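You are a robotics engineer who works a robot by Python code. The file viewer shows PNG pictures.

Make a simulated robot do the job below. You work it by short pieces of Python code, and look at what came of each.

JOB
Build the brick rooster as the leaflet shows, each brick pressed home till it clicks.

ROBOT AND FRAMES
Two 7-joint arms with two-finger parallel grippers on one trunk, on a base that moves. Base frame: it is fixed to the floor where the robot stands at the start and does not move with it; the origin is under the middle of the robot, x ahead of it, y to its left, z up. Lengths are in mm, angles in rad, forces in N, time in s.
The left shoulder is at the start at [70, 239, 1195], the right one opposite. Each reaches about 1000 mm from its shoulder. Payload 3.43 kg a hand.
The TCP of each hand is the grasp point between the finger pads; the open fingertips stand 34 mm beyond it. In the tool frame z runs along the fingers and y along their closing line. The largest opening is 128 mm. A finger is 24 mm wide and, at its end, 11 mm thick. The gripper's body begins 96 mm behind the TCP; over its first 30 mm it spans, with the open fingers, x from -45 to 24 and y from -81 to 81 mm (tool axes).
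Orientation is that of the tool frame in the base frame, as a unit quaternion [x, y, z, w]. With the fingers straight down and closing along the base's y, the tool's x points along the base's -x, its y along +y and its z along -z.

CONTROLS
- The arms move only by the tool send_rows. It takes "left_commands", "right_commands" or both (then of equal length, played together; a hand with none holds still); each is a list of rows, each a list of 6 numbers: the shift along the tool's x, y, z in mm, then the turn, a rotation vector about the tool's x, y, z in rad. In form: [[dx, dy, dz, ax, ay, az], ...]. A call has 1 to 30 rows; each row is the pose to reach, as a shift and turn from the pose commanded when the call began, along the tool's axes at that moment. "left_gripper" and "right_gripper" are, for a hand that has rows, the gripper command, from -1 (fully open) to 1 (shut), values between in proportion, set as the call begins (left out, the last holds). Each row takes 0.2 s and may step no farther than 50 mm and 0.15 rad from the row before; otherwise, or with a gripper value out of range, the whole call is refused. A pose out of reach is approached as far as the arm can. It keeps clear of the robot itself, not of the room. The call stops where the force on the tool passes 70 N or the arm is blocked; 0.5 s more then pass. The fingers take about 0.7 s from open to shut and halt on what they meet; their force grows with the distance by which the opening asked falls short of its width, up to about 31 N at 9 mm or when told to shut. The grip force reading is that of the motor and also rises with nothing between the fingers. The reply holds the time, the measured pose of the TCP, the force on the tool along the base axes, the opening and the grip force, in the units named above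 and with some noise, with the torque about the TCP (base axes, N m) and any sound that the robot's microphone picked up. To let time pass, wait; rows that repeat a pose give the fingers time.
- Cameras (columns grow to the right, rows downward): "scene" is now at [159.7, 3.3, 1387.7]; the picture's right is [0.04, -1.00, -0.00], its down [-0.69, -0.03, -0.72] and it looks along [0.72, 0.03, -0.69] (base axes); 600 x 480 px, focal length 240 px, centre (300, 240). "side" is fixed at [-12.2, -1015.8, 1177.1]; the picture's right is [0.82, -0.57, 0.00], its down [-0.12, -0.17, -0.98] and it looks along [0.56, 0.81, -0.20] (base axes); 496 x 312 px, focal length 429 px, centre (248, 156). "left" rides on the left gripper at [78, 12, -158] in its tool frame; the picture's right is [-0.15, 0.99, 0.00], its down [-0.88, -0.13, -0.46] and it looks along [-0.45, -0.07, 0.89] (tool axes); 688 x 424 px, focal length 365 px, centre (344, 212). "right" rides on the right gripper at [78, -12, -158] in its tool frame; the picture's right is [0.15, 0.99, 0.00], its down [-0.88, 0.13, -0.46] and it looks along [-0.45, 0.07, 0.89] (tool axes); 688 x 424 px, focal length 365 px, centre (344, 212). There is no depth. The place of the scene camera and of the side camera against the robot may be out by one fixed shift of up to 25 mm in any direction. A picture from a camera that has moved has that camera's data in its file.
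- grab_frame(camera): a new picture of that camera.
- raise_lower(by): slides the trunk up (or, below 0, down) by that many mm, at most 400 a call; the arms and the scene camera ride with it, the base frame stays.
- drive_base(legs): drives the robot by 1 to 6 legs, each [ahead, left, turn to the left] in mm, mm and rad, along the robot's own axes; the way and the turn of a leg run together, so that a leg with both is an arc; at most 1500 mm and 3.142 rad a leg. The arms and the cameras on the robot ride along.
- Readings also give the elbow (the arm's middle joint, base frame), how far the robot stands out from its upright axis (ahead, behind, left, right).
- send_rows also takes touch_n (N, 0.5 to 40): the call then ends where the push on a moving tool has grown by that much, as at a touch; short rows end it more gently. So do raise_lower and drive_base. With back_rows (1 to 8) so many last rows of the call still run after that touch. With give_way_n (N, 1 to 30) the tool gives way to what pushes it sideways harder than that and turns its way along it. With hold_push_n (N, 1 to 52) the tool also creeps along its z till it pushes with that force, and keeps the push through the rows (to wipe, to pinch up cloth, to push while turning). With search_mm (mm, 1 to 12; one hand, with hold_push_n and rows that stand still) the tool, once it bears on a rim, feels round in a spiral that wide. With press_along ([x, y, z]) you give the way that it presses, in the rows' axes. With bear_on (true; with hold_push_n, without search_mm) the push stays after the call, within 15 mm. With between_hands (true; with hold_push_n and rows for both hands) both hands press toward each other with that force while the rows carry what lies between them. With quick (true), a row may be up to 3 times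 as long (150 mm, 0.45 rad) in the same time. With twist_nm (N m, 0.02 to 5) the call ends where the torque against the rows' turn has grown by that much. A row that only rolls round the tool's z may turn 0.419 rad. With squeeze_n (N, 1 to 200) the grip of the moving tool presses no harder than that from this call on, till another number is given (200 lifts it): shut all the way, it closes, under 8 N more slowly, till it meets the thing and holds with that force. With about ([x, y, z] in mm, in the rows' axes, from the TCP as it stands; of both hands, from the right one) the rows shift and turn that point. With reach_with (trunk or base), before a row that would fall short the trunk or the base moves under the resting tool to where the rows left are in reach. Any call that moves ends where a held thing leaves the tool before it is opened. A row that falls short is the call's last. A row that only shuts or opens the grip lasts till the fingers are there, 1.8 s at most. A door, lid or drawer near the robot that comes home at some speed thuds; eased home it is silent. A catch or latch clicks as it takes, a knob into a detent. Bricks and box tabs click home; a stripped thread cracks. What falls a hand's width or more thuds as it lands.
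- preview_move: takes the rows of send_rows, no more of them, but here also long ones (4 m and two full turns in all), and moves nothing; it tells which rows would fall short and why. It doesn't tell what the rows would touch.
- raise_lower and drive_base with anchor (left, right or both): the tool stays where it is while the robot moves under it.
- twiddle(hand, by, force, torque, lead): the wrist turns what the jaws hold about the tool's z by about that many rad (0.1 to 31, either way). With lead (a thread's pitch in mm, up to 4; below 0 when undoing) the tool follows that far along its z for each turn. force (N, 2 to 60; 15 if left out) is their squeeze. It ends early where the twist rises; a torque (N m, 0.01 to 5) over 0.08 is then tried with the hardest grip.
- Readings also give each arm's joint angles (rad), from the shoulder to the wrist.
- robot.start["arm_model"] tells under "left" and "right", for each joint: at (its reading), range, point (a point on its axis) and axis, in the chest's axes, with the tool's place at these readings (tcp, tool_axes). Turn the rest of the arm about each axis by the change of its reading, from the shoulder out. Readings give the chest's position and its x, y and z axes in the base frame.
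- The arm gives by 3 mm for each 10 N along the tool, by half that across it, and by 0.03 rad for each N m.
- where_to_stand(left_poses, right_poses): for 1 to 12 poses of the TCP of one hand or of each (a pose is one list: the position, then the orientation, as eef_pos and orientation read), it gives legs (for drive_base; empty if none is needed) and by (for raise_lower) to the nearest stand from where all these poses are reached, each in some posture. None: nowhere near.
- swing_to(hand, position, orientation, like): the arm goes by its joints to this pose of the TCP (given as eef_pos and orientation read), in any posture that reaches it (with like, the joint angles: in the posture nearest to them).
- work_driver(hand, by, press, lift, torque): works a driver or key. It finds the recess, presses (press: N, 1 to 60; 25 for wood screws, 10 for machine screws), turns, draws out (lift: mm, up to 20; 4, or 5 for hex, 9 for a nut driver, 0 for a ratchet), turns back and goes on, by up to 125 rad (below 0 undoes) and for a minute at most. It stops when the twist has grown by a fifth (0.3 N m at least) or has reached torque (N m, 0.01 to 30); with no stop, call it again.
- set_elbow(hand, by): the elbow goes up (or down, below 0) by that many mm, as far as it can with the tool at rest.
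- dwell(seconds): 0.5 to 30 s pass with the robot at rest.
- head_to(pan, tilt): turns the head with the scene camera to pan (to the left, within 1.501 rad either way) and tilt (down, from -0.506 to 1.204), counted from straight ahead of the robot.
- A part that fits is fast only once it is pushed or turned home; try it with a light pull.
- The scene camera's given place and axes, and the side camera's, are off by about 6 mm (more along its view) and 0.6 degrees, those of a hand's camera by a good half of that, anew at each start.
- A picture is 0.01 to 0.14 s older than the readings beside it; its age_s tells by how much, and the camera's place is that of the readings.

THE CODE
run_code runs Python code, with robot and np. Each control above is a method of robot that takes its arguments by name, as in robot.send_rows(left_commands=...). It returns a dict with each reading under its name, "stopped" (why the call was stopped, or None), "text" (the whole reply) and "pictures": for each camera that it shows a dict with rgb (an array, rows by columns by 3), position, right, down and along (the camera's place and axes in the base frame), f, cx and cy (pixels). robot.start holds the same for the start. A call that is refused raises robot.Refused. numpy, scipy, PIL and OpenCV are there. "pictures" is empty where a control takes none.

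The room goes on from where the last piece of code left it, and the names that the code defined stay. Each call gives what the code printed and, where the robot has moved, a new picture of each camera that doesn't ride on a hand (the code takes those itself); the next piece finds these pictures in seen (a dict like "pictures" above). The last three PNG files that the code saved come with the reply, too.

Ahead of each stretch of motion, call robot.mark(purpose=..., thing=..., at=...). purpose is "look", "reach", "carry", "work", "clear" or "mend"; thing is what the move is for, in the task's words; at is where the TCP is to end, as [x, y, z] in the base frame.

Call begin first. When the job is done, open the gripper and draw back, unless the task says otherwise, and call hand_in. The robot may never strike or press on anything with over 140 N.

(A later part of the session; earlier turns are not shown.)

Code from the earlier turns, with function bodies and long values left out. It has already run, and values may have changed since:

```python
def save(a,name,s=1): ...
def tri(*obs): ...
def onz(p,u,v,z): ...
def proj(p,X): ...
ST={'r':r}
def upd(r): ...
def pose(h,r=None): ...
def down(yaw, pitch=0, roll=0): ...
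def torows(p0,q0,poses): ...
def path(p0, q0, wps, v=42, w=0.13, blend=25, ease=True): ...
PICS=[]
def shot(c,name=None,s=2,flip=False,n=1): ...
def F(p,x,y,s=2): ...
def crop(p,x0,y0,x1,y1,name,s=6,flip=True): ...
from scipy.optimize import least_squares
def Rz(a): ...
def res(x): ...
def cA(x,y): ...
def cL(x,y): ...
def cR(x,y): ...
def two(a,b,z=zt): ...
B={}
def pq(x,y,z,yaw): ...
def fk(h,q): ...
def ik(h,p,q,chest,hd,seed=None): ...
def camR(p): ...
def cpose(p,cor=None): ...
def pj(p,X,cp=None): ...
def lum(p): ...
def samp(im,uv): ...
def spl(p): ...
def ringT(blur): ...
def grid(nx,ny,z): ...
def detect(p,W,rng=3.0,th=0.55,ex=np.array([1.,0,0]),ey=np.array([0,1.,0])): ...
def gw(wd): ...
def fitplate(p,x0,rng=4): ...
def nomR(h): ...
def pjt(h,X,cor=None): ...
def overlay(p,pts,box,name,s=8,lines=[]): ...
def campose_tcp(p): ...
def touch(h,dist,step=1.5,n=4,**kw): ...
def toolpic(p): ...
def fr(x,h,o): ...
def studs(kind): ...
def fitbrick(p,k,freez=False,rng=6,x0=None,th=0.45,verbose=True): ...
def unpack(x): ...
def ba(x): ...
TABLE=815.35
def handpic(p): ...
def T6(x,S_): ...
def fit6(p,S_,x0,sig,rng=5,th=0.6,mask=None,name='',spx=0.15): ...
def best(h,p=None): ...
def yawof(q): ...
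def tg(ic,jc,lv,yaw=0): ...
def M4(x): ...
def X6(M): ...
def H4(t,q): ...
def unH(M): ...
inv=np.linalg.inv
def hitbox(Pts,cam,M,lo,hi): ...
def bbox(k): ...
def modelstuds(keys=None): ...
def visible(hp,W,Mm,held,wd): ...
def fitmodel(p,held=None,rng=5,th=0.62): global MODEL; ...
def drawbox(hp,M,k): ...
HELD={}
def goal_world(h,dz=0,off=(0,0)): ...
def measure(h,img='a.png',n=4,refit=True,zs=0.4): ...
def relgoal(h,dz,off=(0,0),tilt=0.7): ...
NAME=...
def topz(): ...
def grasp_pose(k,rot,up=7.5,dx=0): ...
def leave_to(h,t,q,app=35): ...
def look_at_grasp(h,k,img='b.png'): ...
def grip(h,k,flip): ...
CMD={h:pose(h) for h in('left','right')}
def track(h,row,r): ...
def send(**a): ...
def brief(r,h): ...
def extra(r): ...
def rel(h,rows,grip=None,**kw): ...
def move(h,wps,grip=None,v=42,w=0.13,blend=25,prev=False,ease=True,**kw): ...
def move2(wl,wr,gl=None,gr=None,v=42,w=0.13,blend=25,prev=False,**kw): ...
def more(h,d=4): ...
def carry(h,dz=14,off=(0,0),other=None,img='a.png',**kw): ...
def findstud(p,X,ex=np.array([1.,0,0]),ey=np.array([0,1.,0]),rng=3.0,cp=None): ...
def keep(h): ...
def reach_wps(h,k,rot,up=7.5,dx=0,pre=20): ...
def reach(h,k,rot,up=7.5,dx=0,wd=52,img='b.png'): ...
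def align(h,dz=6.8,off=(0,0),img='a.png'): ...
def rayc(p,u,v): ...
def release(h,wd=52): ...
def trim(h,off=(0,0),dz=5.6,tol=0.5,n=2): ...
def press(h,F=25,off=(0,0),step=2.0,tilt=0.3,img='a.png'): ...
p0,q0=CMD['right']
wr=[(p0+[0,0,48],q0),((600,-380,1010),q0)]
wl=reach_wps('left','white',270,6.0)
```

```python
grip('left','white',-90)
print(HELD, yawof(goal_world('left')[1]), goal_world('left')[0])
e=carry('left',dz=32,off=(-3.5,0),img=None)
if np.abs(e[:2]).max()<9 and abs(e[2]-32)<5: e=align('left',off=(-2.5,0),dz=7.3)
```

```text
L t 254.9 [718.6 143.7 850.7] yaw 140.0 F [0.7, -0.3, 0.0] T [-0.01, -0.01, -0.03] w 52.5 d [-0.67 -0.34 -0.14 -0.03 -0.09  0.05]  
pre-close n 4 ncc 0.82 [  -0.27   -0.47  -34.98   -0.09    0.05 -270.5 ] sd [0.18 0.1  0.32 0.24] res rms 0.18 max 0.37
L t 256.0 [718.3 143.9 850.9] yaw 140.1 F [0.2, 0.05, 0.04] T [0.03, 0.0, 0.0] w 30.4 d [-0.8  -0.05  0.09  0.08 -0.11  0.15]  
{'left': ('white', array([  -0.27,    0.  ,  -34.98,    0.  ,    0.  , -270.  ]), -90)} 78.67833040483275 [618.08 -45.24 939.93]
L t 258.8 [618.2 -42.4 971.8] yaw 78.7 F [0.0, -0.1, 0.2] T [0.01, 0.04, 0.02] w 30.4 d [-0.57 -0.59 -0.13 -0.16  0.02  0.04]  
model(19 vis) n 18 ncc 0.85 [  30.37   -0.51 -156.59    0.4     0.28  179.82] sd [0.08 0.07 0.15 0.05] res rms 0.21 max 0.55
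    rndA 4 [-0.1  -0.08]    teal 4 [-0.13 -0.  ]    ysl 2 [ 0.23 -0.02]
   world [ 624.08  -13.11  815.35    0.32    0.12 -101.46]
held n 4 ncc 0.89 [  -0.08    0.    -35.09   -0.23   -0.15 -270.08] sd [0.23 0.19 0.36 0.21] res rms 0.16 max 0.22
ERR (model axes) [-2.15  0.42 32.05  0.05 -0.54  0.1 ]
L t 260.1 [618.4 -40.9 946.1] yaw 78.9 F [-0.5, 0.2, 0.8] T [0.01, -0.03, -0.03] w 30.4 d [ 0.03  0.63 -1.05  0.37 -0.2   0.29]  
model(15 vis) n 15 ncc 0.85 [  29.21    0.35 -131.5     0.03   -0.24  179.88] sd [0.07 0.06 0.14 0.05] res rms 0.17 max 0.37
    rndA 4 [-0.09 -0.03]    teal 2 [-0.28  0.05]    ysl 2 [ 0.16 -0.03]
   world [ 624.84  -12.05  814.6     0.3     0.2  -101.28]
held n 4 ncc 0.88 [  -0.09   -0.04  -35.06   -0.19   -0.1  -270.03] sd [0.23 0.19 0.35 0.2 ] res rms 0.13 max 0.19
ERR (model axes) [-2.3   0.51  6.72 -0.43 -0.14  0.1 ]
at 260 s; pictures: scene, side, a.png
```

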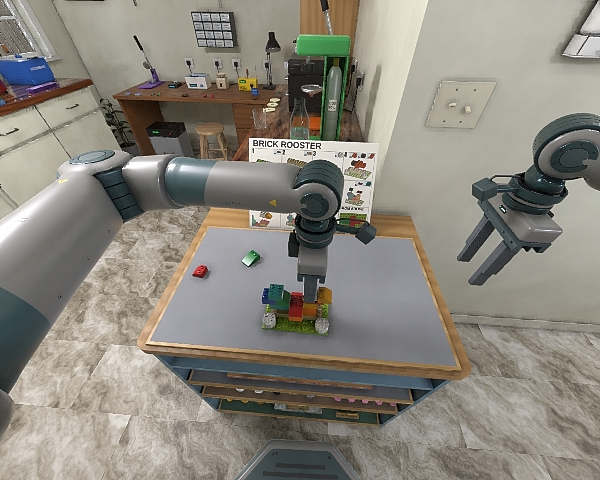

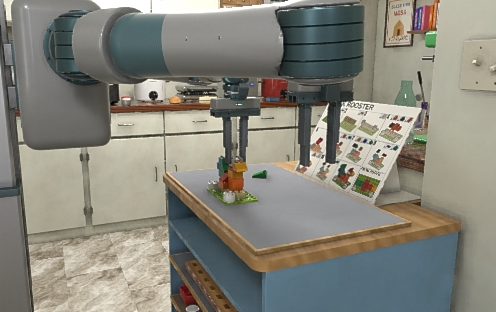

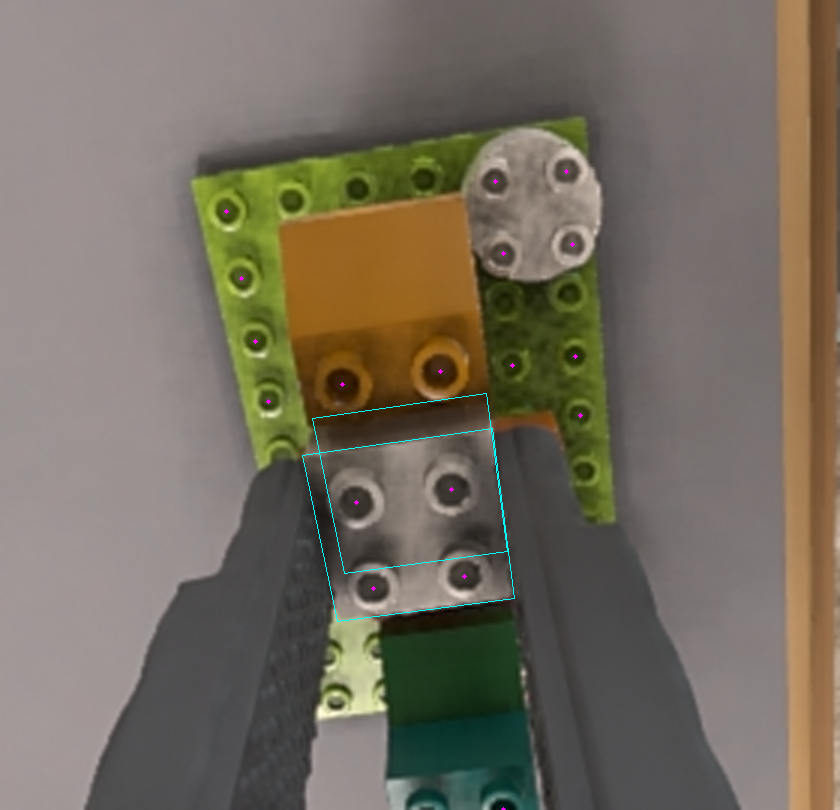

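```python
e=trim('left',off=(-0.2,0),dz=5.8,n=1)
if np.hypot(e[0]+.2,e[1])<1.0: r,e=press('left',14,off=(-0.1,0),tilt=0)
```

```text
L t 260.8 [618.6 -43.3 946. ] yaw 78.4 F [0.4, -0.2, 0.4] T [-0.03, 0.01, -0.01] w 30.4 d [ 1.1  -0.03  0.03 -0.   -0.11 -0.15]  
model(14 vis) n 14 ncc 0.87 [  31.72    0.74 -130.17    0.06    0.2  -179.68] sd [0.07 0.05 0.2  0.05] res rms 0.14 max 0.39
    rndA 4 [-0.01  0.02]    ysl 2 [ 0.   -0.11]
   world [ 624.72  -11.68  815.33    0.31    0.27 -101.28]
held n 4 ncc 0.88 [  -0.09   -0.05  -35.07   -0.19   -0.08 -270.04] sd [0.23 0.18 0.36 0.2 ] res rms 0.13 max 0.20
ERR (model axes) [-0.52  0.71  5.61  0.01 -0.14 -0.36]
L t 262.4 [616.8 -44.7 943.8] yaw 78.9 F [-1.8, 3.3, 22.5] T [0.08, -0.13, 0.01] w 30.4 d [ 1.1  -0.03  0.03 -0.   -0.11 -0.15]  
model(17 vis) n 17 ncc 0.86 [  31.9    -0.06 -128.53   -0.54   -0.02  179.72] sd [0.07 0.06 0.21 0.05] res rms 0.21 max 0.63
    rndA 4 [-0.04 -0.03]    ysl 2 [-0.   -0.04]
   world [ 624.49  -13.34  815.77    0.17    0.2  -101.38]
held n 4 ncc 0.88 [   0.1    -0.07  -35.45   -0.2    -0.07 -270.08] sd [0.34 0.19 0.61 0.21] res rms 0.14 max 0.24
ERR (model axes) [-0.17 -0.71  3.46 -0.22  0.47  0.19]
at 262 s; pictures: scene, side, a.png
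```

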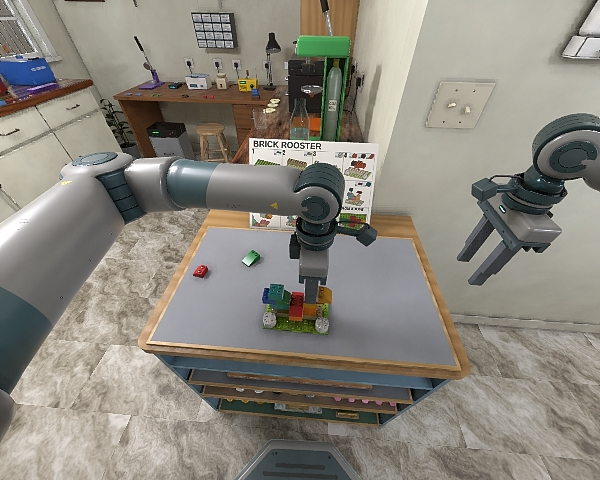

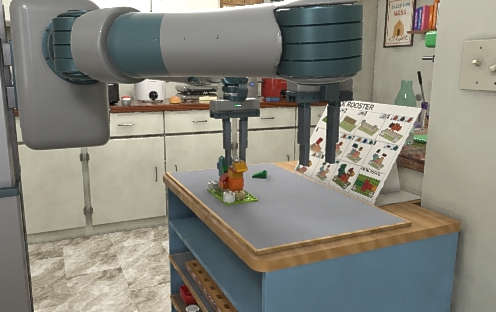

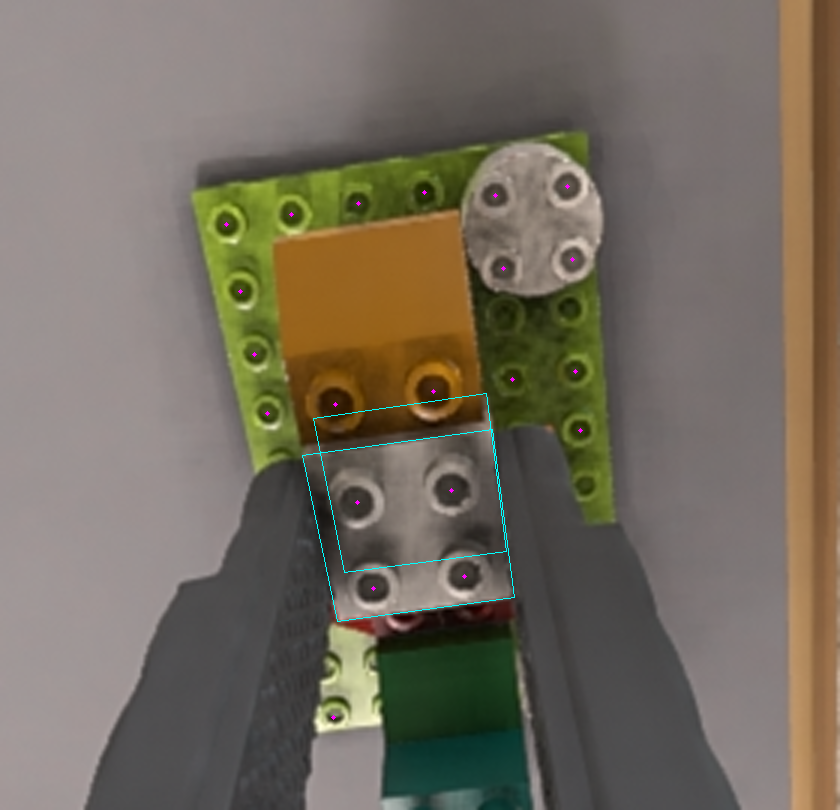

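```python
robot.mark(purpose='mend',thing=NAME['white'],at=list(goal_world('left')[0]))
g=relgoal('left',3.46,off=(-0.1,0.25),tilt=0);print(g)
r=rel('left',[[0,0,-5,0,0,0],[0,0,-8,0,0,0],[g[0],g[1],-8,0,0,g[5]],[g[0],g[1],-8,0,0,g[5]]])
e=measure('left')
```

```text
[ 0.08 -0.96  0.01  0.    0.    0.  ]
L t 263.7 [617.7 -45.1 942.7] yaw 79.0 F [0.0, -0.1, 1.5] T [0.0, 0.0, 0.0] w 30.4 d [-0.24 -1.29  0.77  0.25 -0.03  0.29]  
model(16 vis) n 16 ncc 0.86 [  31.61   -0.31 -127.63    0.21    0.04  180.01] sd [0.07 0.07 0.24 0.05] res rms 0.22 max 0.73
    rndA 4 [-0.   0.2]    ysl 2 [-0.   -0.09]
   world [ 624.55  -13.5   815.12    0.31    0.34 -101.03]
held n 4 ncc 0.88 [  -0.07   -0.03  -35.08   -0.19   -0.08 -270.07] sd [0.23 0.18 0.36 0.2 ] res rms 0.14 max 0.23
ERR (model axes) [-0.38  0.06  2.98 -0.15 -0.29 -0.08]
at 264 s; pictures: scene, side, a.png
```

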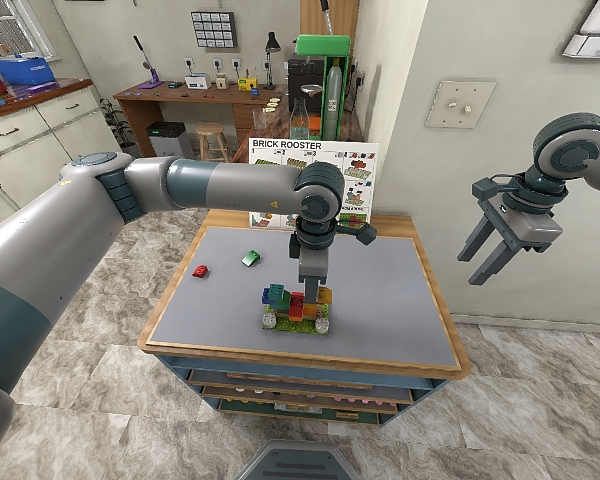

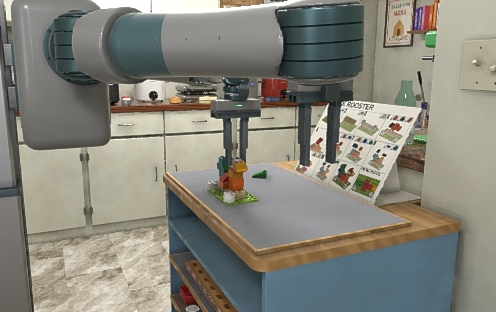

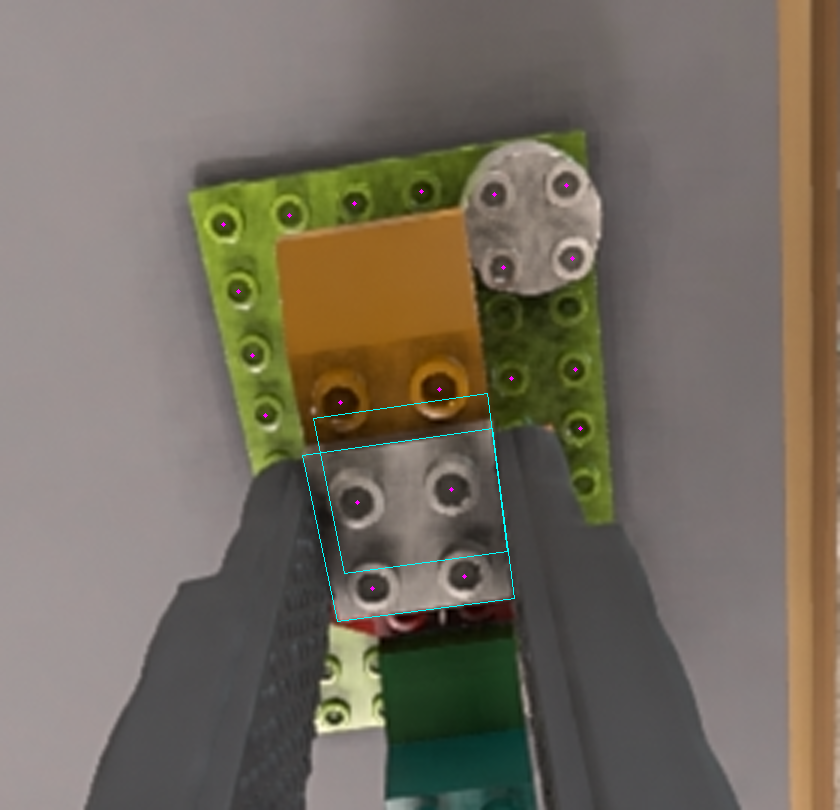

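```python
robot.mark(purpose='work',thing=NAME['white'],at=list(goal_world('left')[0]))
r,e=more('left',10)
```

```text
L t 264.9 [618.  -45.7 939.9] yaw 79.0 F [-0.8, 0.8, 18.7] T [0.11, 0.12, 0.02] w 30.4 d [-0.24 -1.29  0.77  0.25 -0.03  0.29]  click
model(16 vis) n 16 ncc 0.86 [  31.67   -0.16 -124.42    0.11   -0.03  179.95] sd [0.06 0.06 0.22 0.05] res rms 0.26 max 1.15
    rndA 4 [-0.03  0.15]    ysl 2 [ 0.01 -0.03]
   world [ 624.89  -12.96  814.95    0.27    0.28 -101.12]
held n 4 ncc 0.88 [   0.04   -0.07  -35.3    -0.19   -0.04 -270.07] sd [0.33 0.19 0.59 0.2 ] res rms 0.12 max 0.19
ERR (model axes) [-0.32  0.1  -0.5  -0.21 -0.15 -0.02]
at 265 s; pictures: scene, side, a.png
```

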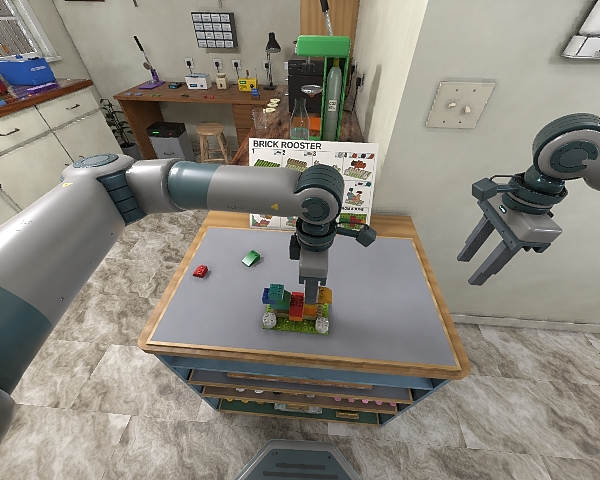

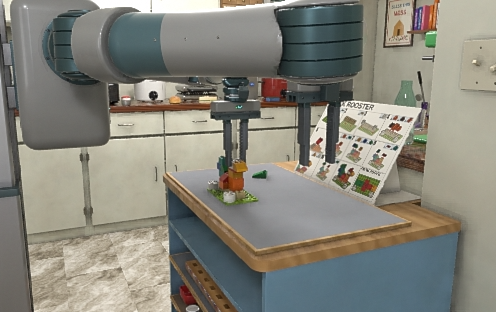

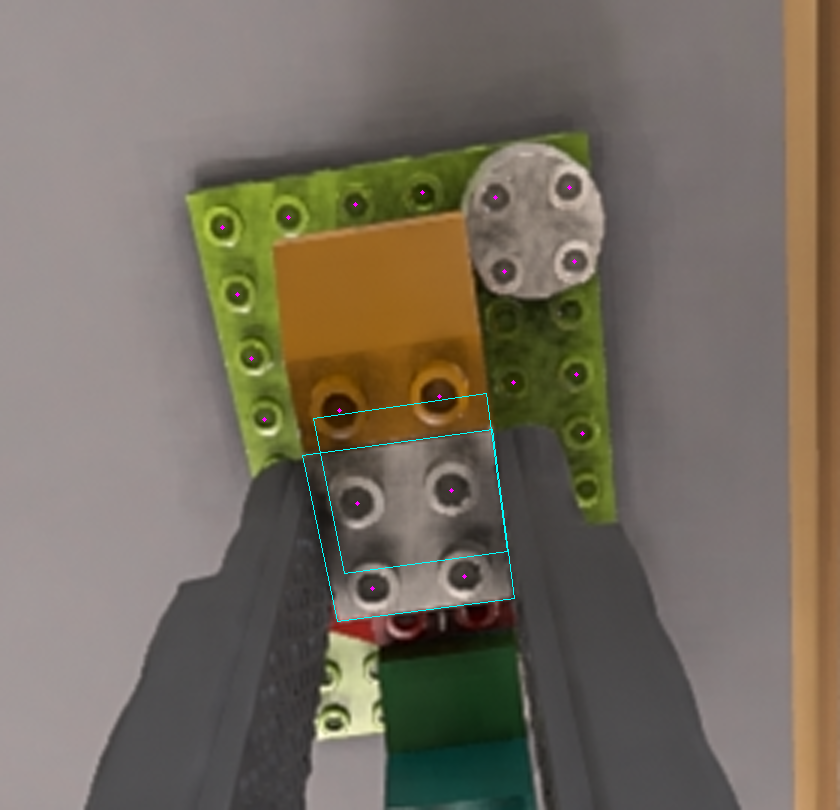

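```python
release('left')
x=reach('left','rsB',0,up=4.5)
assert x is not None and np.abs(x[:2]).max()<7
grip('left','rsB',0)
print(HELD, yawof(goal_world('left')[1]), goal_world('left')[0])
e=carry('left',dz=16,img=None)
if np.abs(e[:2]).max()<7 and abs(e[2]-16)<5: e=align('left',dz=6.8)
```

```text
L t 265.6 [618.2 -45.8 940. ] yaw 79.0 F [-0.3, 0.4, 0.4] T [0.01, 0.0, 0.0] w 30.4 d [ 0.38 -1.78 -0.31  0.2  -0.02  0.23]  
L t 266.1 [618.3 -45.7 940.2] yaw 78.4 F [-0.21, 0.09, -0.18] T [0.0, 0.04, 0.01] w 52.4 d [ 0.39 -1.24 -0.03  0.07 -0.09 -0.39]  
model(23 vis) n 23 ncc 0.86 [  31.46   -0.16 -124.81    0.19   -0.12 -179.71] sd [0.07 0.04 0.14 0.03] res rms 0.21 max 0.96
    rndB 2 [-0.15  0.03]    rndA 4 [-0.03 -0.07]    ysl 2 [0.09 0.05]    white 4 [-0.05 -0.02]
   world [ 625.27  -13.12  814.9     0.28    0.21 -101.3 ]
L t 268.9 [781.4 257.4 868.9] yaw 71.0 F [0.5, -0.1, -0.6] T [0.02, 0.02, -0.02] w 52.4 d [-0.09  1.83  0.05 -0.11  0.35 -0.03]  
at grasp only 1
Traceback (most recent call last):
  File "code84", line 4, in <module>
    assert x is not None and np.abs(x[:2]).max()<7
           ^^^^^^^^^^^^^^^^^^^^^^^^^^^^^^^^^^^^^^^
AssertionError
at 269 s; pictures: scene, side, b.png
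```

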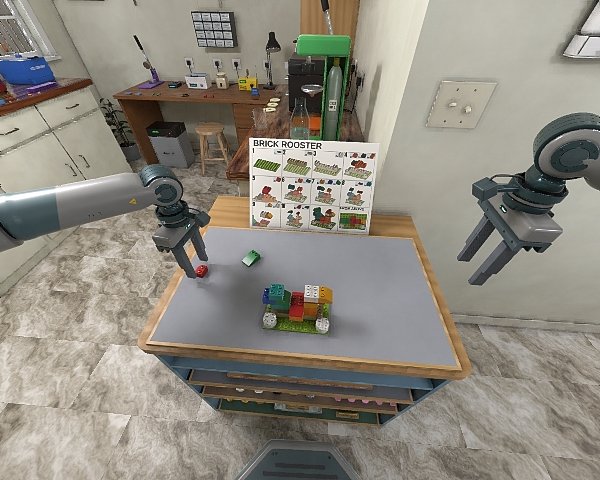

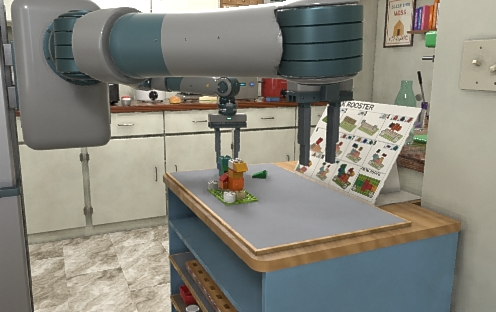

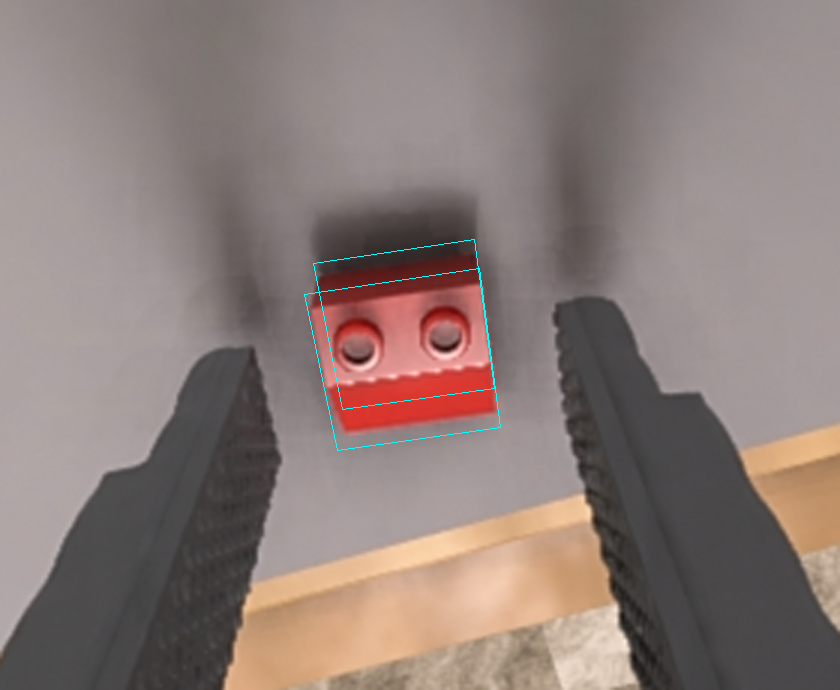

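```python
p=PICS[-1];hp=handpic(p);S_=studs('sl')
Hw=H4(*best('left',p));x0=X6(inv(Hw)@M4(np.r_[B['rsB'][:2],TABLE,0,0,B['rsB'][2]]));print(x0,pj(hp,T6(x0,S_)))
uv=np.array([[200+358.5/3,60+347/3],[200+445.5/3,60+335/3]])
s=least_squares(lambda y:np.r_[(pj(hp,T6(y,S_))-uv).ravel()/0.3,(y-x0)/[5,5,.6,.2,.2,4]],x0);print(s.x)
overlay(hp,uv,(290,130,380,220),'a.png',10,drawbox(hp,M4(s.x),'rsB'))
ST['g','left']=s.x
```

```text
[ -1.32  -1.36 -53.3   -0.29  -0.2    0.01] [[318.04 172.61]
 [347.48 168.37]]
[  0.61  -1.03 -53.39  -0.29  -0.2   -0.29]
at 269 s; pictures: a.png
```

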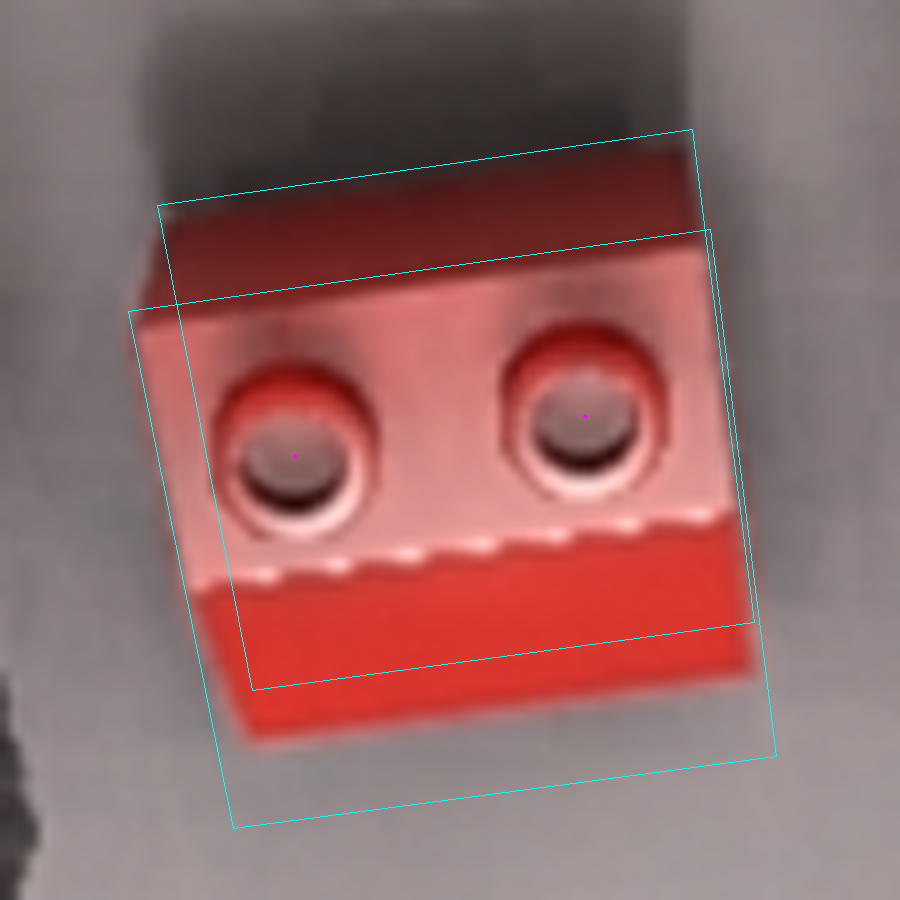

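```python
ST['g','left'][0]=1.25
grip('left','rsB',0)
print(HELD, yawof(goal_world('left')[1]), goal_world('left')[0])
e=carry('left',dz=16)
```

```text
L t 269.8 [783.5 258.3 848.5] yaw 71.0 F [0.0, 0.1, 0.7] T [-0.02, 0.02, 0.0] w 52.4 d [ 0.67  1.43 -0.47 -0.02  0.18  0.27]  
pre-close only 0
L t 270.3 [783.5 258.3 848.4] yaw 70.8 F [-0.34, -0.04, 0.19] T [-0.06, 0.01, -0.01] w 30.9 d [ 0.5   1.08 -0.45 -0.01  0.15 -0.04]  
{'left': ('rsB', array([  0. ,   0. , -33.5,   0. ,   0. ,   0. ]), 0)} 78.77345447275512 [618.77 -44.48 957.65]
L t 273.3 [617.3 -44.8 971.5] yaw 78.8 F [0.7, 0.5, -1.3] T [-0.01, 0.01, 0.03] w 30.9 d [-1.47 -0.32 -2.15 -0.13  0.34  0.03]  
model(17 vis) n 17 ncc 0.85 [  33.63   -1.64 -156.5     0.48    0.58 -179.99] sd [0.07 0.06 0.14 0.04] res rms 0.19 max 0.54
    rndA 4 [-0.11  0.07]    teal 4 [-0.08  0.05]    ysl 2 [ 0.15 -0.05]
   world [ 624.57  -12.73  814.96    0.2     0.36 -101.21]
held n 2 ncc 0.91 [ -0.43  -0.02 -33.51   0.02  -0.01  -0.05] sd [0.28 0.14 0.37 0.25] res rms 0.02 max 0.03
ERR (model axes) [ 0.8  -0.6  14.54  0.5   0.57 -0.06]
at 273 s; pictures: scene, side, a.png
```

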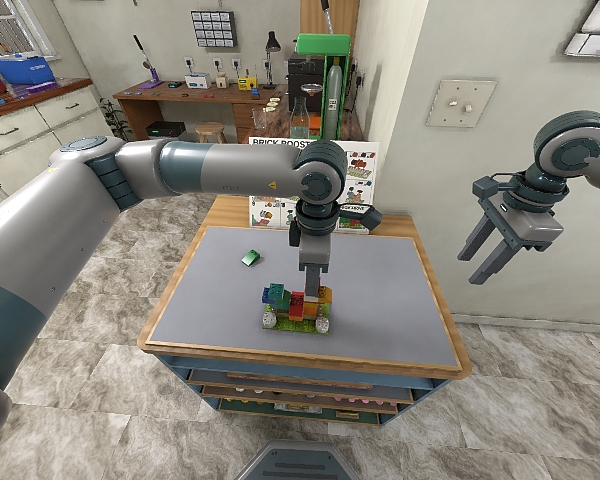

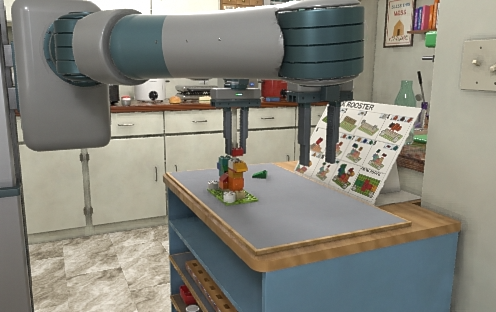

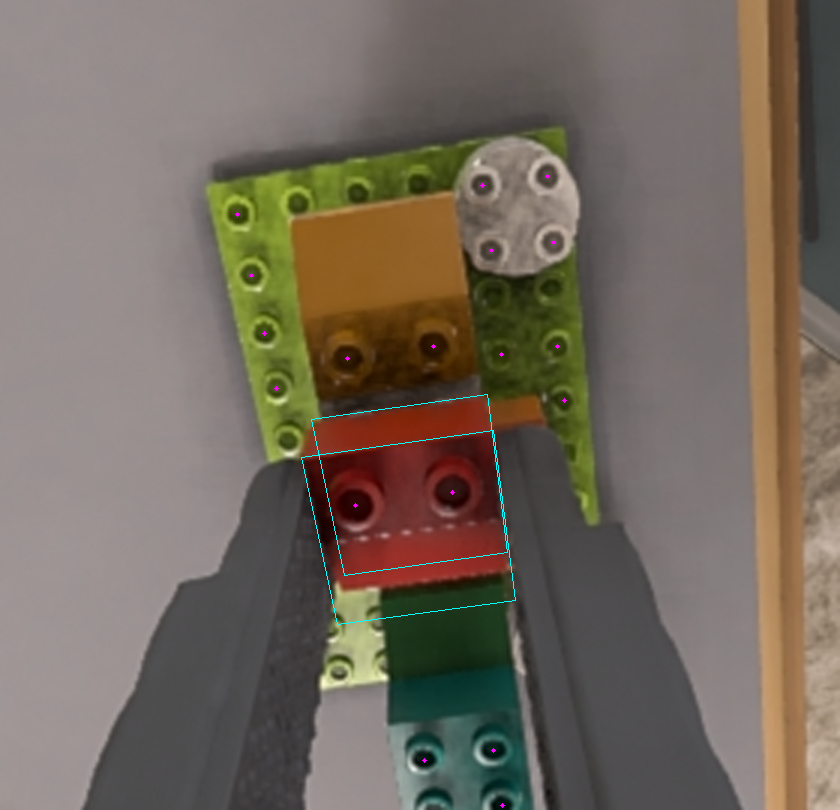

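```python
def settle(h,off=(0,0)):
    k=HELD[h][0];robot.mark(purpose='work',thing=NAME[k],at=list(goal_world(h)[0]))
    e=ST['meas'][3];z0=min(5.3,e[2]-0.5);g=relgoal(h,z0,off=off,tilt=0.2)
    rel(h,[g,g+[0,0,(z0-1.5)/2,0,0,0],g+[0,0,z0-1.5,0,0,0]]);return measure(h)
e=align('left',dz=6.8,off=(-0.1,0),img=None)
e=settle('left',off=(-0.1,0))
```

```text
L t 274.1 [618.6 -43.5 965. ] yaw 78.8 F [-0.1, -0.3, 0.5] T [-0.01, -0.02, -0.01] w 30.9 d [-0.46  0.35 -0.39 -0.44  0.01 -0.04]  
model(16 vis) n 16 ncc 0.84 [  32.19    0.7  -149.44    0.09    0.39  180.06] sd [0.08 0.06 0.19 0.04] res rms 0.20 max 0.43
    rndA 4 [-0.07  0.05]    teal 2 [-0.25  0.21]    ysl 2 [ 0.17 -0.09]
   world [ 624.73  -12.48  814.95    0.3     0.22 -101.15]
held n 2 ncc 0.91 [ -0.41  -0.01 -33.58   0.03  -0.03  -0.05] sd [0.28 0.14 0.38 0.25] res rms 0.04 max 0.05
ERR (model axes) [-0.19  0.86  7.28  0.12  0.36 -0.11]
L t 275.0 [618.4 -45.2 960.1] yaw 78.8 F [0.5, -0.6, 2.8] T [0.0, 0.04, 0.03] w 30.9 d [-0.46  0.35 -0.39 -0.44  0.01 -0.04]  
model(16 vis) n 16 ncc 0.84 [  30.89   -0.23 -145.18    0.14   -0.07  180.15] sd [0.07 0.05 0.16 0.04] res rms 0.17 max 0.45
    rndA 4 [0.03 0.08]    teal 2 [-0.05  0.14]    ysl 2 [ 0.02 -0.09]
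   world [ 624.64  -13.28  814.84    0.18    0.43 -101.03]
held n 2 ncc 0.90 [ -0.41  -0.01 -33.6    0.03  -0.03  -0.04] sd [0.29 0.14 0.38 0.25] res rms 0.05 max 0.06
ERR (model axes) [-0.57 -0.03  2.74  0.17 -0.1  -0.19]
at 275 s; pictures: scene, side, a.png
```

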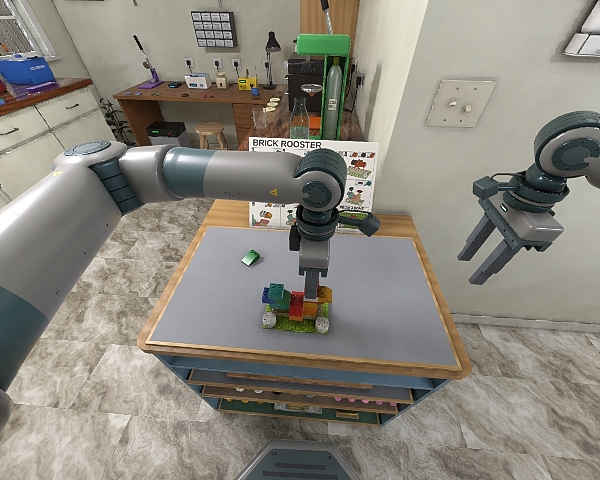

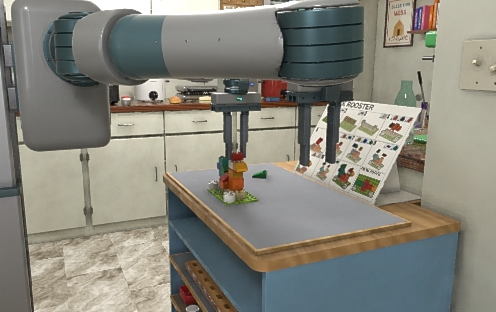

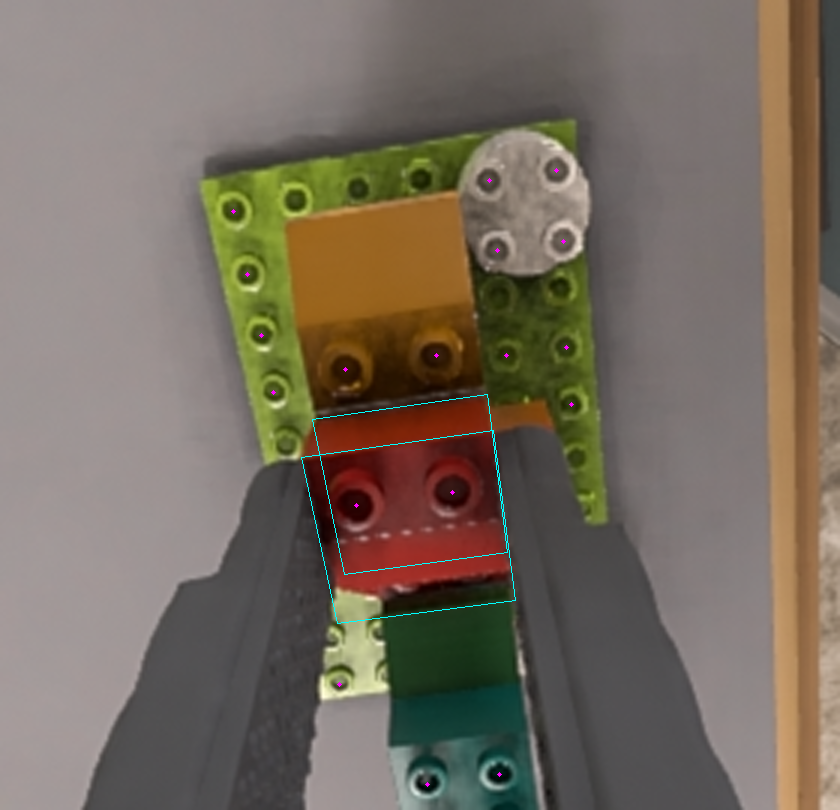

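```python
r,e=more('left',8.5)
```

```text
L t 276.2 [617.9 -44.  956.9] yaw 78.8 F [-0.1, 1.4, 10.9] T [0.01, 0.06, 0.04] w 30.9 d [-0.46  0.35 -0.39 -0.44  0.01 -0.04]  click
model(16 vis) n 16 ncc 0.84 [  31.01   -0.11 -141.71    0.07   -0.02 -179.96] sd [0.07 0.05 0.18 0.04] res rms 0.20 max 0.59
    rndA 4 [-0.05  0.09]    teal 2 [-0.06  0.22]    ysl 2 [ 0.05 -0.2 ]
   world [ 624.47  -12.89  815.39    0.24    0.38 -101.15]
held n 2 ncc 0.90 [ -0.28  -0.02 -33.88   0.04  -0.02  -0.08] sd [0.38 0.15 0.75 0.25] res rms 0.04 max 0.04
ERR (model axes) [-0.66  0.02 -0.99  0.11 -0.04 -0.12]
at 276 s; pictures: scene, side, a.png
```

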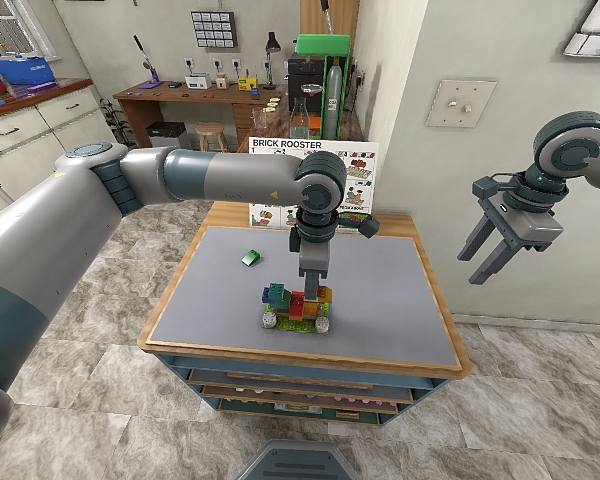

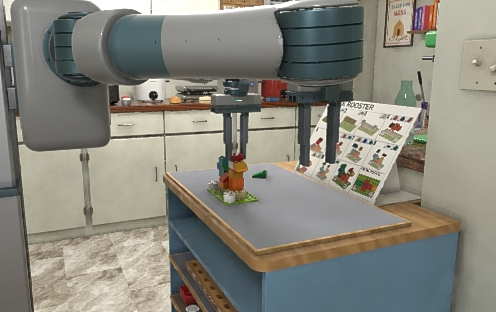

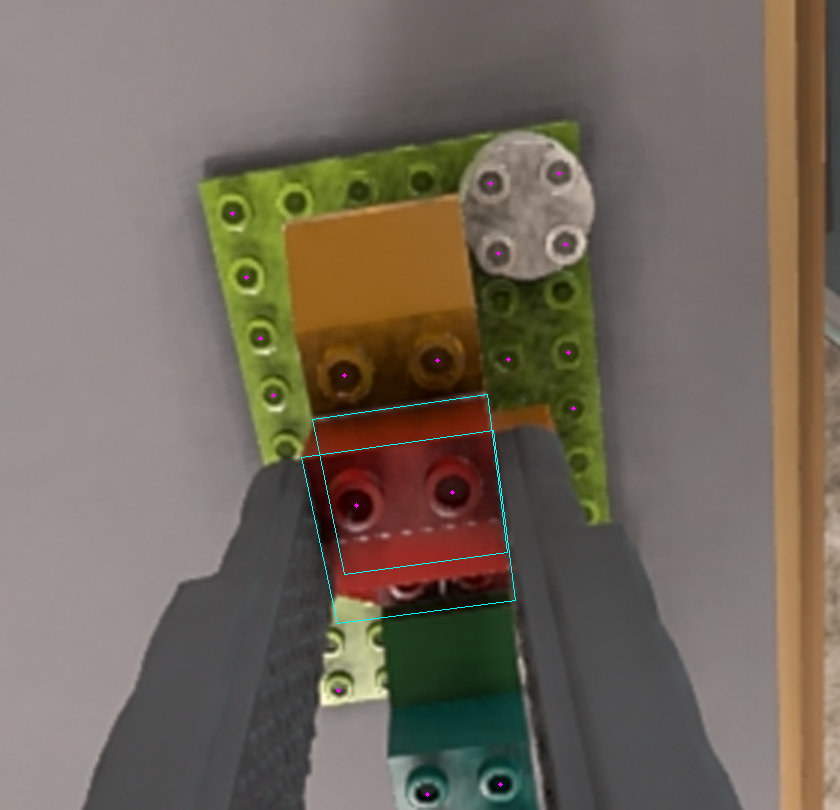

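```python
release('left')
x=reach('left','glong',0,up=4.5,dx=-9)
```

```text
L t 276.9 [617.9 -44.  956.9] yaw 78.8 F [-0.7, 1.2, 1.2] T [-0.09, 0.01, 0.06] w 30.9 d [-0.24 -0.5   1.22  0.33  0.01 -0.14]  
L t 277.5 [618.  -44.  957.1] yaw 78.8 F [0.08, 0.04, 0.33] T [0.01, -0.01, -0.03] w 51.7 d [-0.08 -0.37  1.11  0.26  0.01 -0.11]  
model(20 vis) n 20 ncc 0.86 [  30.86   -0.4  -142.15    0.19   -0.22 -180.07] sd [0.07 0.04 0.14 0.03] res rms 0.20 max 0.69
    rndB 2 [-0.08 -0.07]    rndA 4 [-0.05 -0.  ]    teal 2 [-0.07  0.16]    ysl 2 [ 0.11 -0.55]    rsB 2 [-0.04  0.13]
   world [ 624.62  -12.93  815.24    0.26    0.23 -101.26]
L t 280.1 [822.5 101.7 868.7] yaw 133.8 F [0.6, -0.1, 0.7] T [0.02, -0.03, 0.01] w 51.7 d [-0.81 -1.64 -0.15  0.21 -0.09 -0.11]  
at grasp n 2 ncc 0.84 [ 10.21  -1.59 -53.66   0.2    0.08  -0.69] sd [0.25 0.18 0.57 0.45] res rms 0.05 max 0.08
at 280 s; pictures: scene, side, b.png
```

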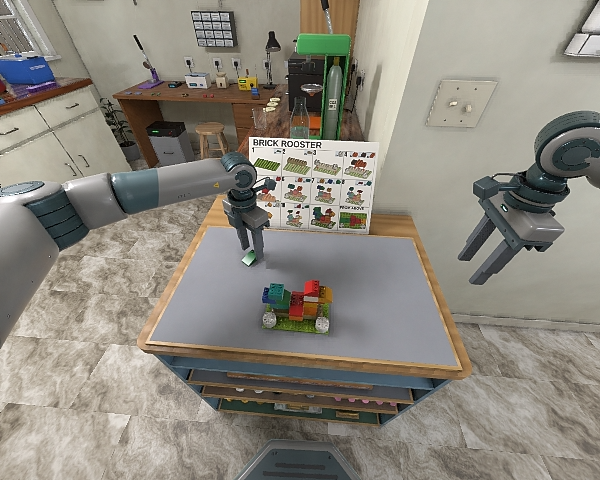

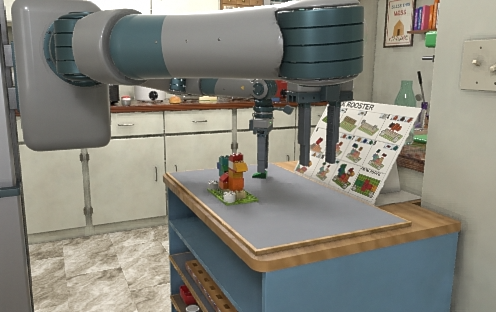

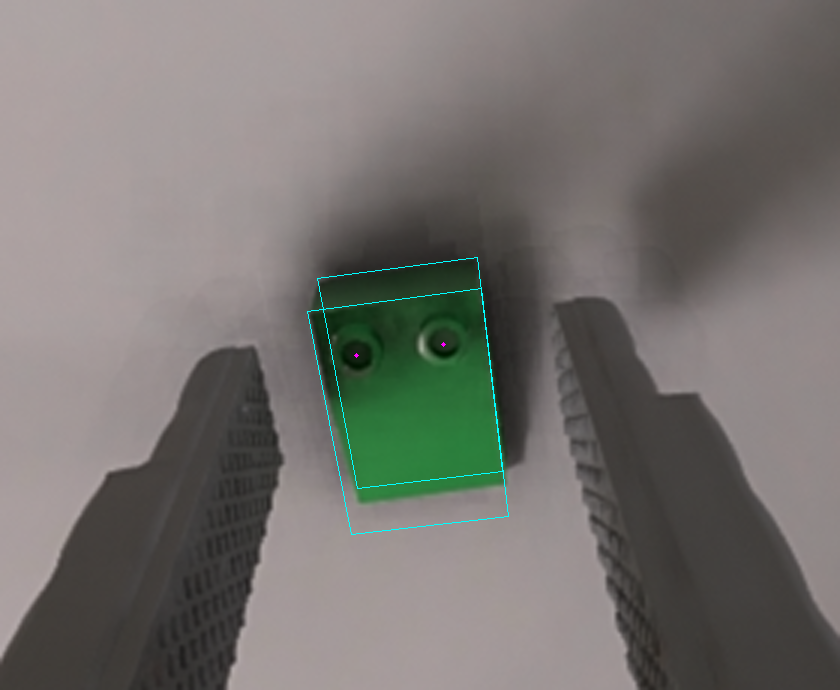

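```python
grip('left','glong',0)
print(HELD, yawof(goal_world('left')[1]), goal_world('left')[0])
e=carry('left',dz=16,img=None)
if np.abs(e[:2]).max()<7 and abs(e[2]-16)<5: e=align('left',dz=6.8,off=(-0.3,0))
```

```text
L t 281.0 [822.9 104.3 848.3] yaw 133.2 F [-0.1, -1.1, -1.0] T [0.0, 0.04, 0.02] w 51.7 d [-0.44 -0.55 -0.35  0.17 -0.07 -0.01]  
pre-close n 2 ncc 0.89 [  8.82   0.28 -33.6    0.01  -0.01  -0.08] sd [0.19 0.16 0.34 0.38] res rms 0.07 max 0.09
L t 281.5 [822.7 104.4 848.2] yaw 133.2 F [0.2, 0.0, 0.13] T [-0.01, -0.01, 0.0] w 30.8 d [-0.53 -0.31 -0.36 -0.03  0.14 -0.01]  
{'left': ('glong', array([  8.82,   0.  , -33.6 ,   0.  ,   0.  ,   0.  ]), 0)} 78.80705590167581 [633.76  33.35 951.35]
L t 284.3 [634.5  33.7 967.4] yaw 78.8 F [-0.6, 0.6, 0.4] T [0.0, 0.02, -0.03] w 30.8 d [ 0.74  0.35  0.05 -0.09 -0.07 -0.  ]  
model(22 vis) n 13 ncc 0.84 [ -47.16    0.3  -151.94    0.23    0.36 -179.95] sd [0.07 0.05 0.25 0.04] res rms 0.18 max 0.47
    rndB 3 [-0.12  0.17]    rsC 1 [ 0.2  -0.15]    rsA 1 [0.01 0.08]    rsB 1 [-0.02 -0.02]
   world [ 624.47  -12.44  815.32    0.21    0.22 -101.22]
held n 2 ncc 0.74 [  9.64  -0.05 -33.76   0.07  -0.05  -0.1 ] sd [0.32 0.17 0.4  0.26] res rms 0.11 max 0.14
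ERR (model axes) [-1.53  0.88 15.42  0.3   0.31 -0.15]
L t 285.0 [633.2  34.1 960.3] yaw 78.8 F [0.4, 0.8, -0.3] T [0.01, -0.01, 0.0] w 30.8 d [ 0.35  1.74  1.6  -0.37  0.06 -0.15]  
model(22 vis) n 13 ncc 0.84 [ -46.78   -0.74 -144.64    0.18    0.45 -180.  ] sd [0.08 0.05 0.26 0.05] res rms 0.17 max 0.38
    rndB 3 [-0.17  0.11]    rsC 1 [-0.01 -0.13]    rsA 1 [0.26 0.14]    rsB 1 [-0.03 -0.03]
   world [ 625.01  -12.98  815.27    0.26    0.25 -101.27]
held n 2 ncc 0.73 [  9.67  -0.05 -33.78   0.06  -0.06  -0.07] sd [0.32 0.17 0.41 0.25] res rms 0.12 max 0.16
ERR (model axes) [-1.31 -0.34  8.01  0.24  0.39 -0.06]
at 285 s; pictures: scene, side, a.png
```

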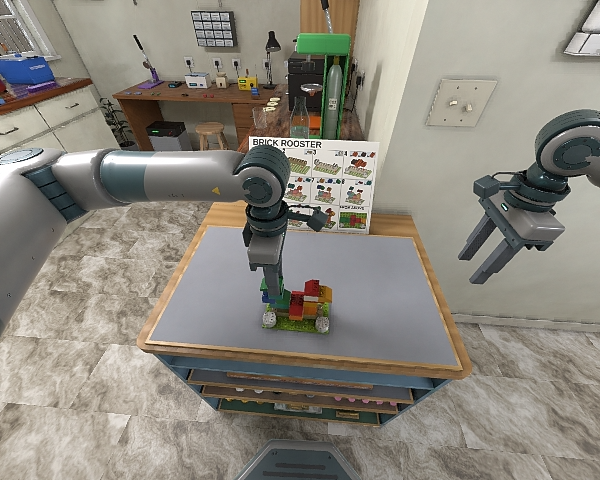

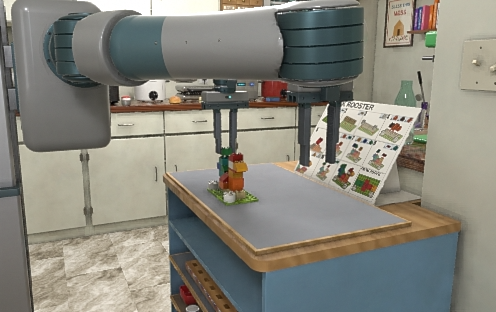

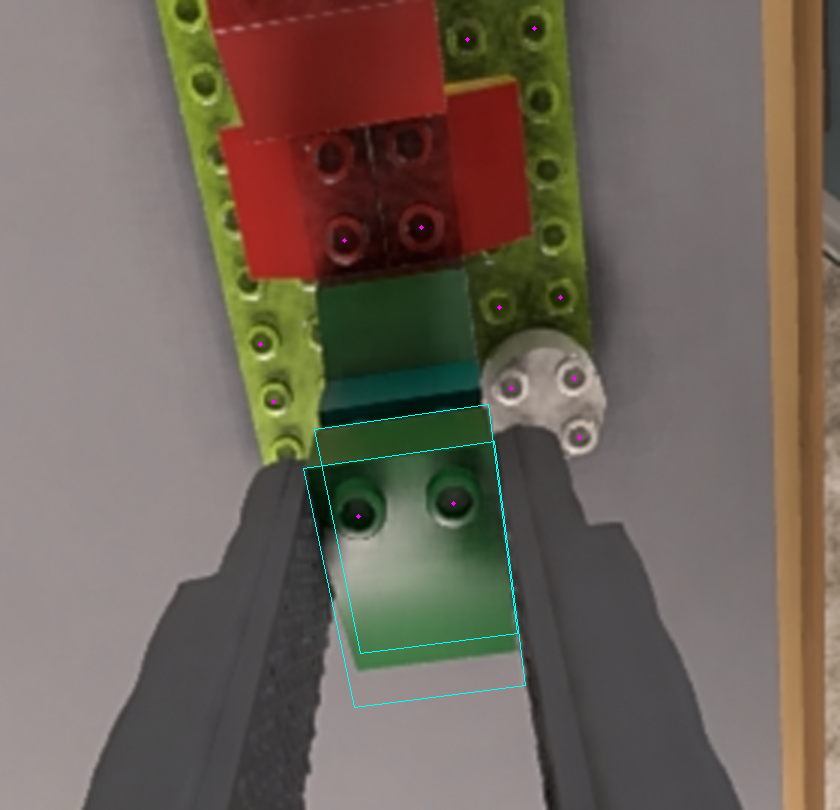

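```python
e=settle('left',off=(-0.6,0))
```

```text
L t 285.9 [633.5  31.7 954.7] yaw 79.1 F [-0.7, 0.3, 1.6] T [0.04, 0.06, 0.04] w 30.8 d [ 0.34 -0.32  2.13  0.23  0.25  0.14]  
model(22 vis) n 13 ncc 0.83 [ -47.02   -0.3  -138.87    0.33   -0.09  179.55] sd [0.08 0.05 0.26 0.05] res rms 0.22 max 0.44
    rndB 3 [-0.13  0.3 ]    rsC 1 [ 0.06 -0.33]    rsA 1 [-0.05 -0.06]    rsB 1 [0.04 0.04]
   world [ 624.68  -13.52  815.23    0.15    0.23 -101.23]
held n 2 ncc 0.75 [  9.61  -0.01 -33.72   0.05  -0.03  -0.08] sd [0.31 0.16 0.39 0.25] res rms 0.08 max 0.10
ERR (model axes) [-0.45 -0.14  2.84  0.38 -0.13  0.37]
at 286 s; pictures: scene, side, a.png
```

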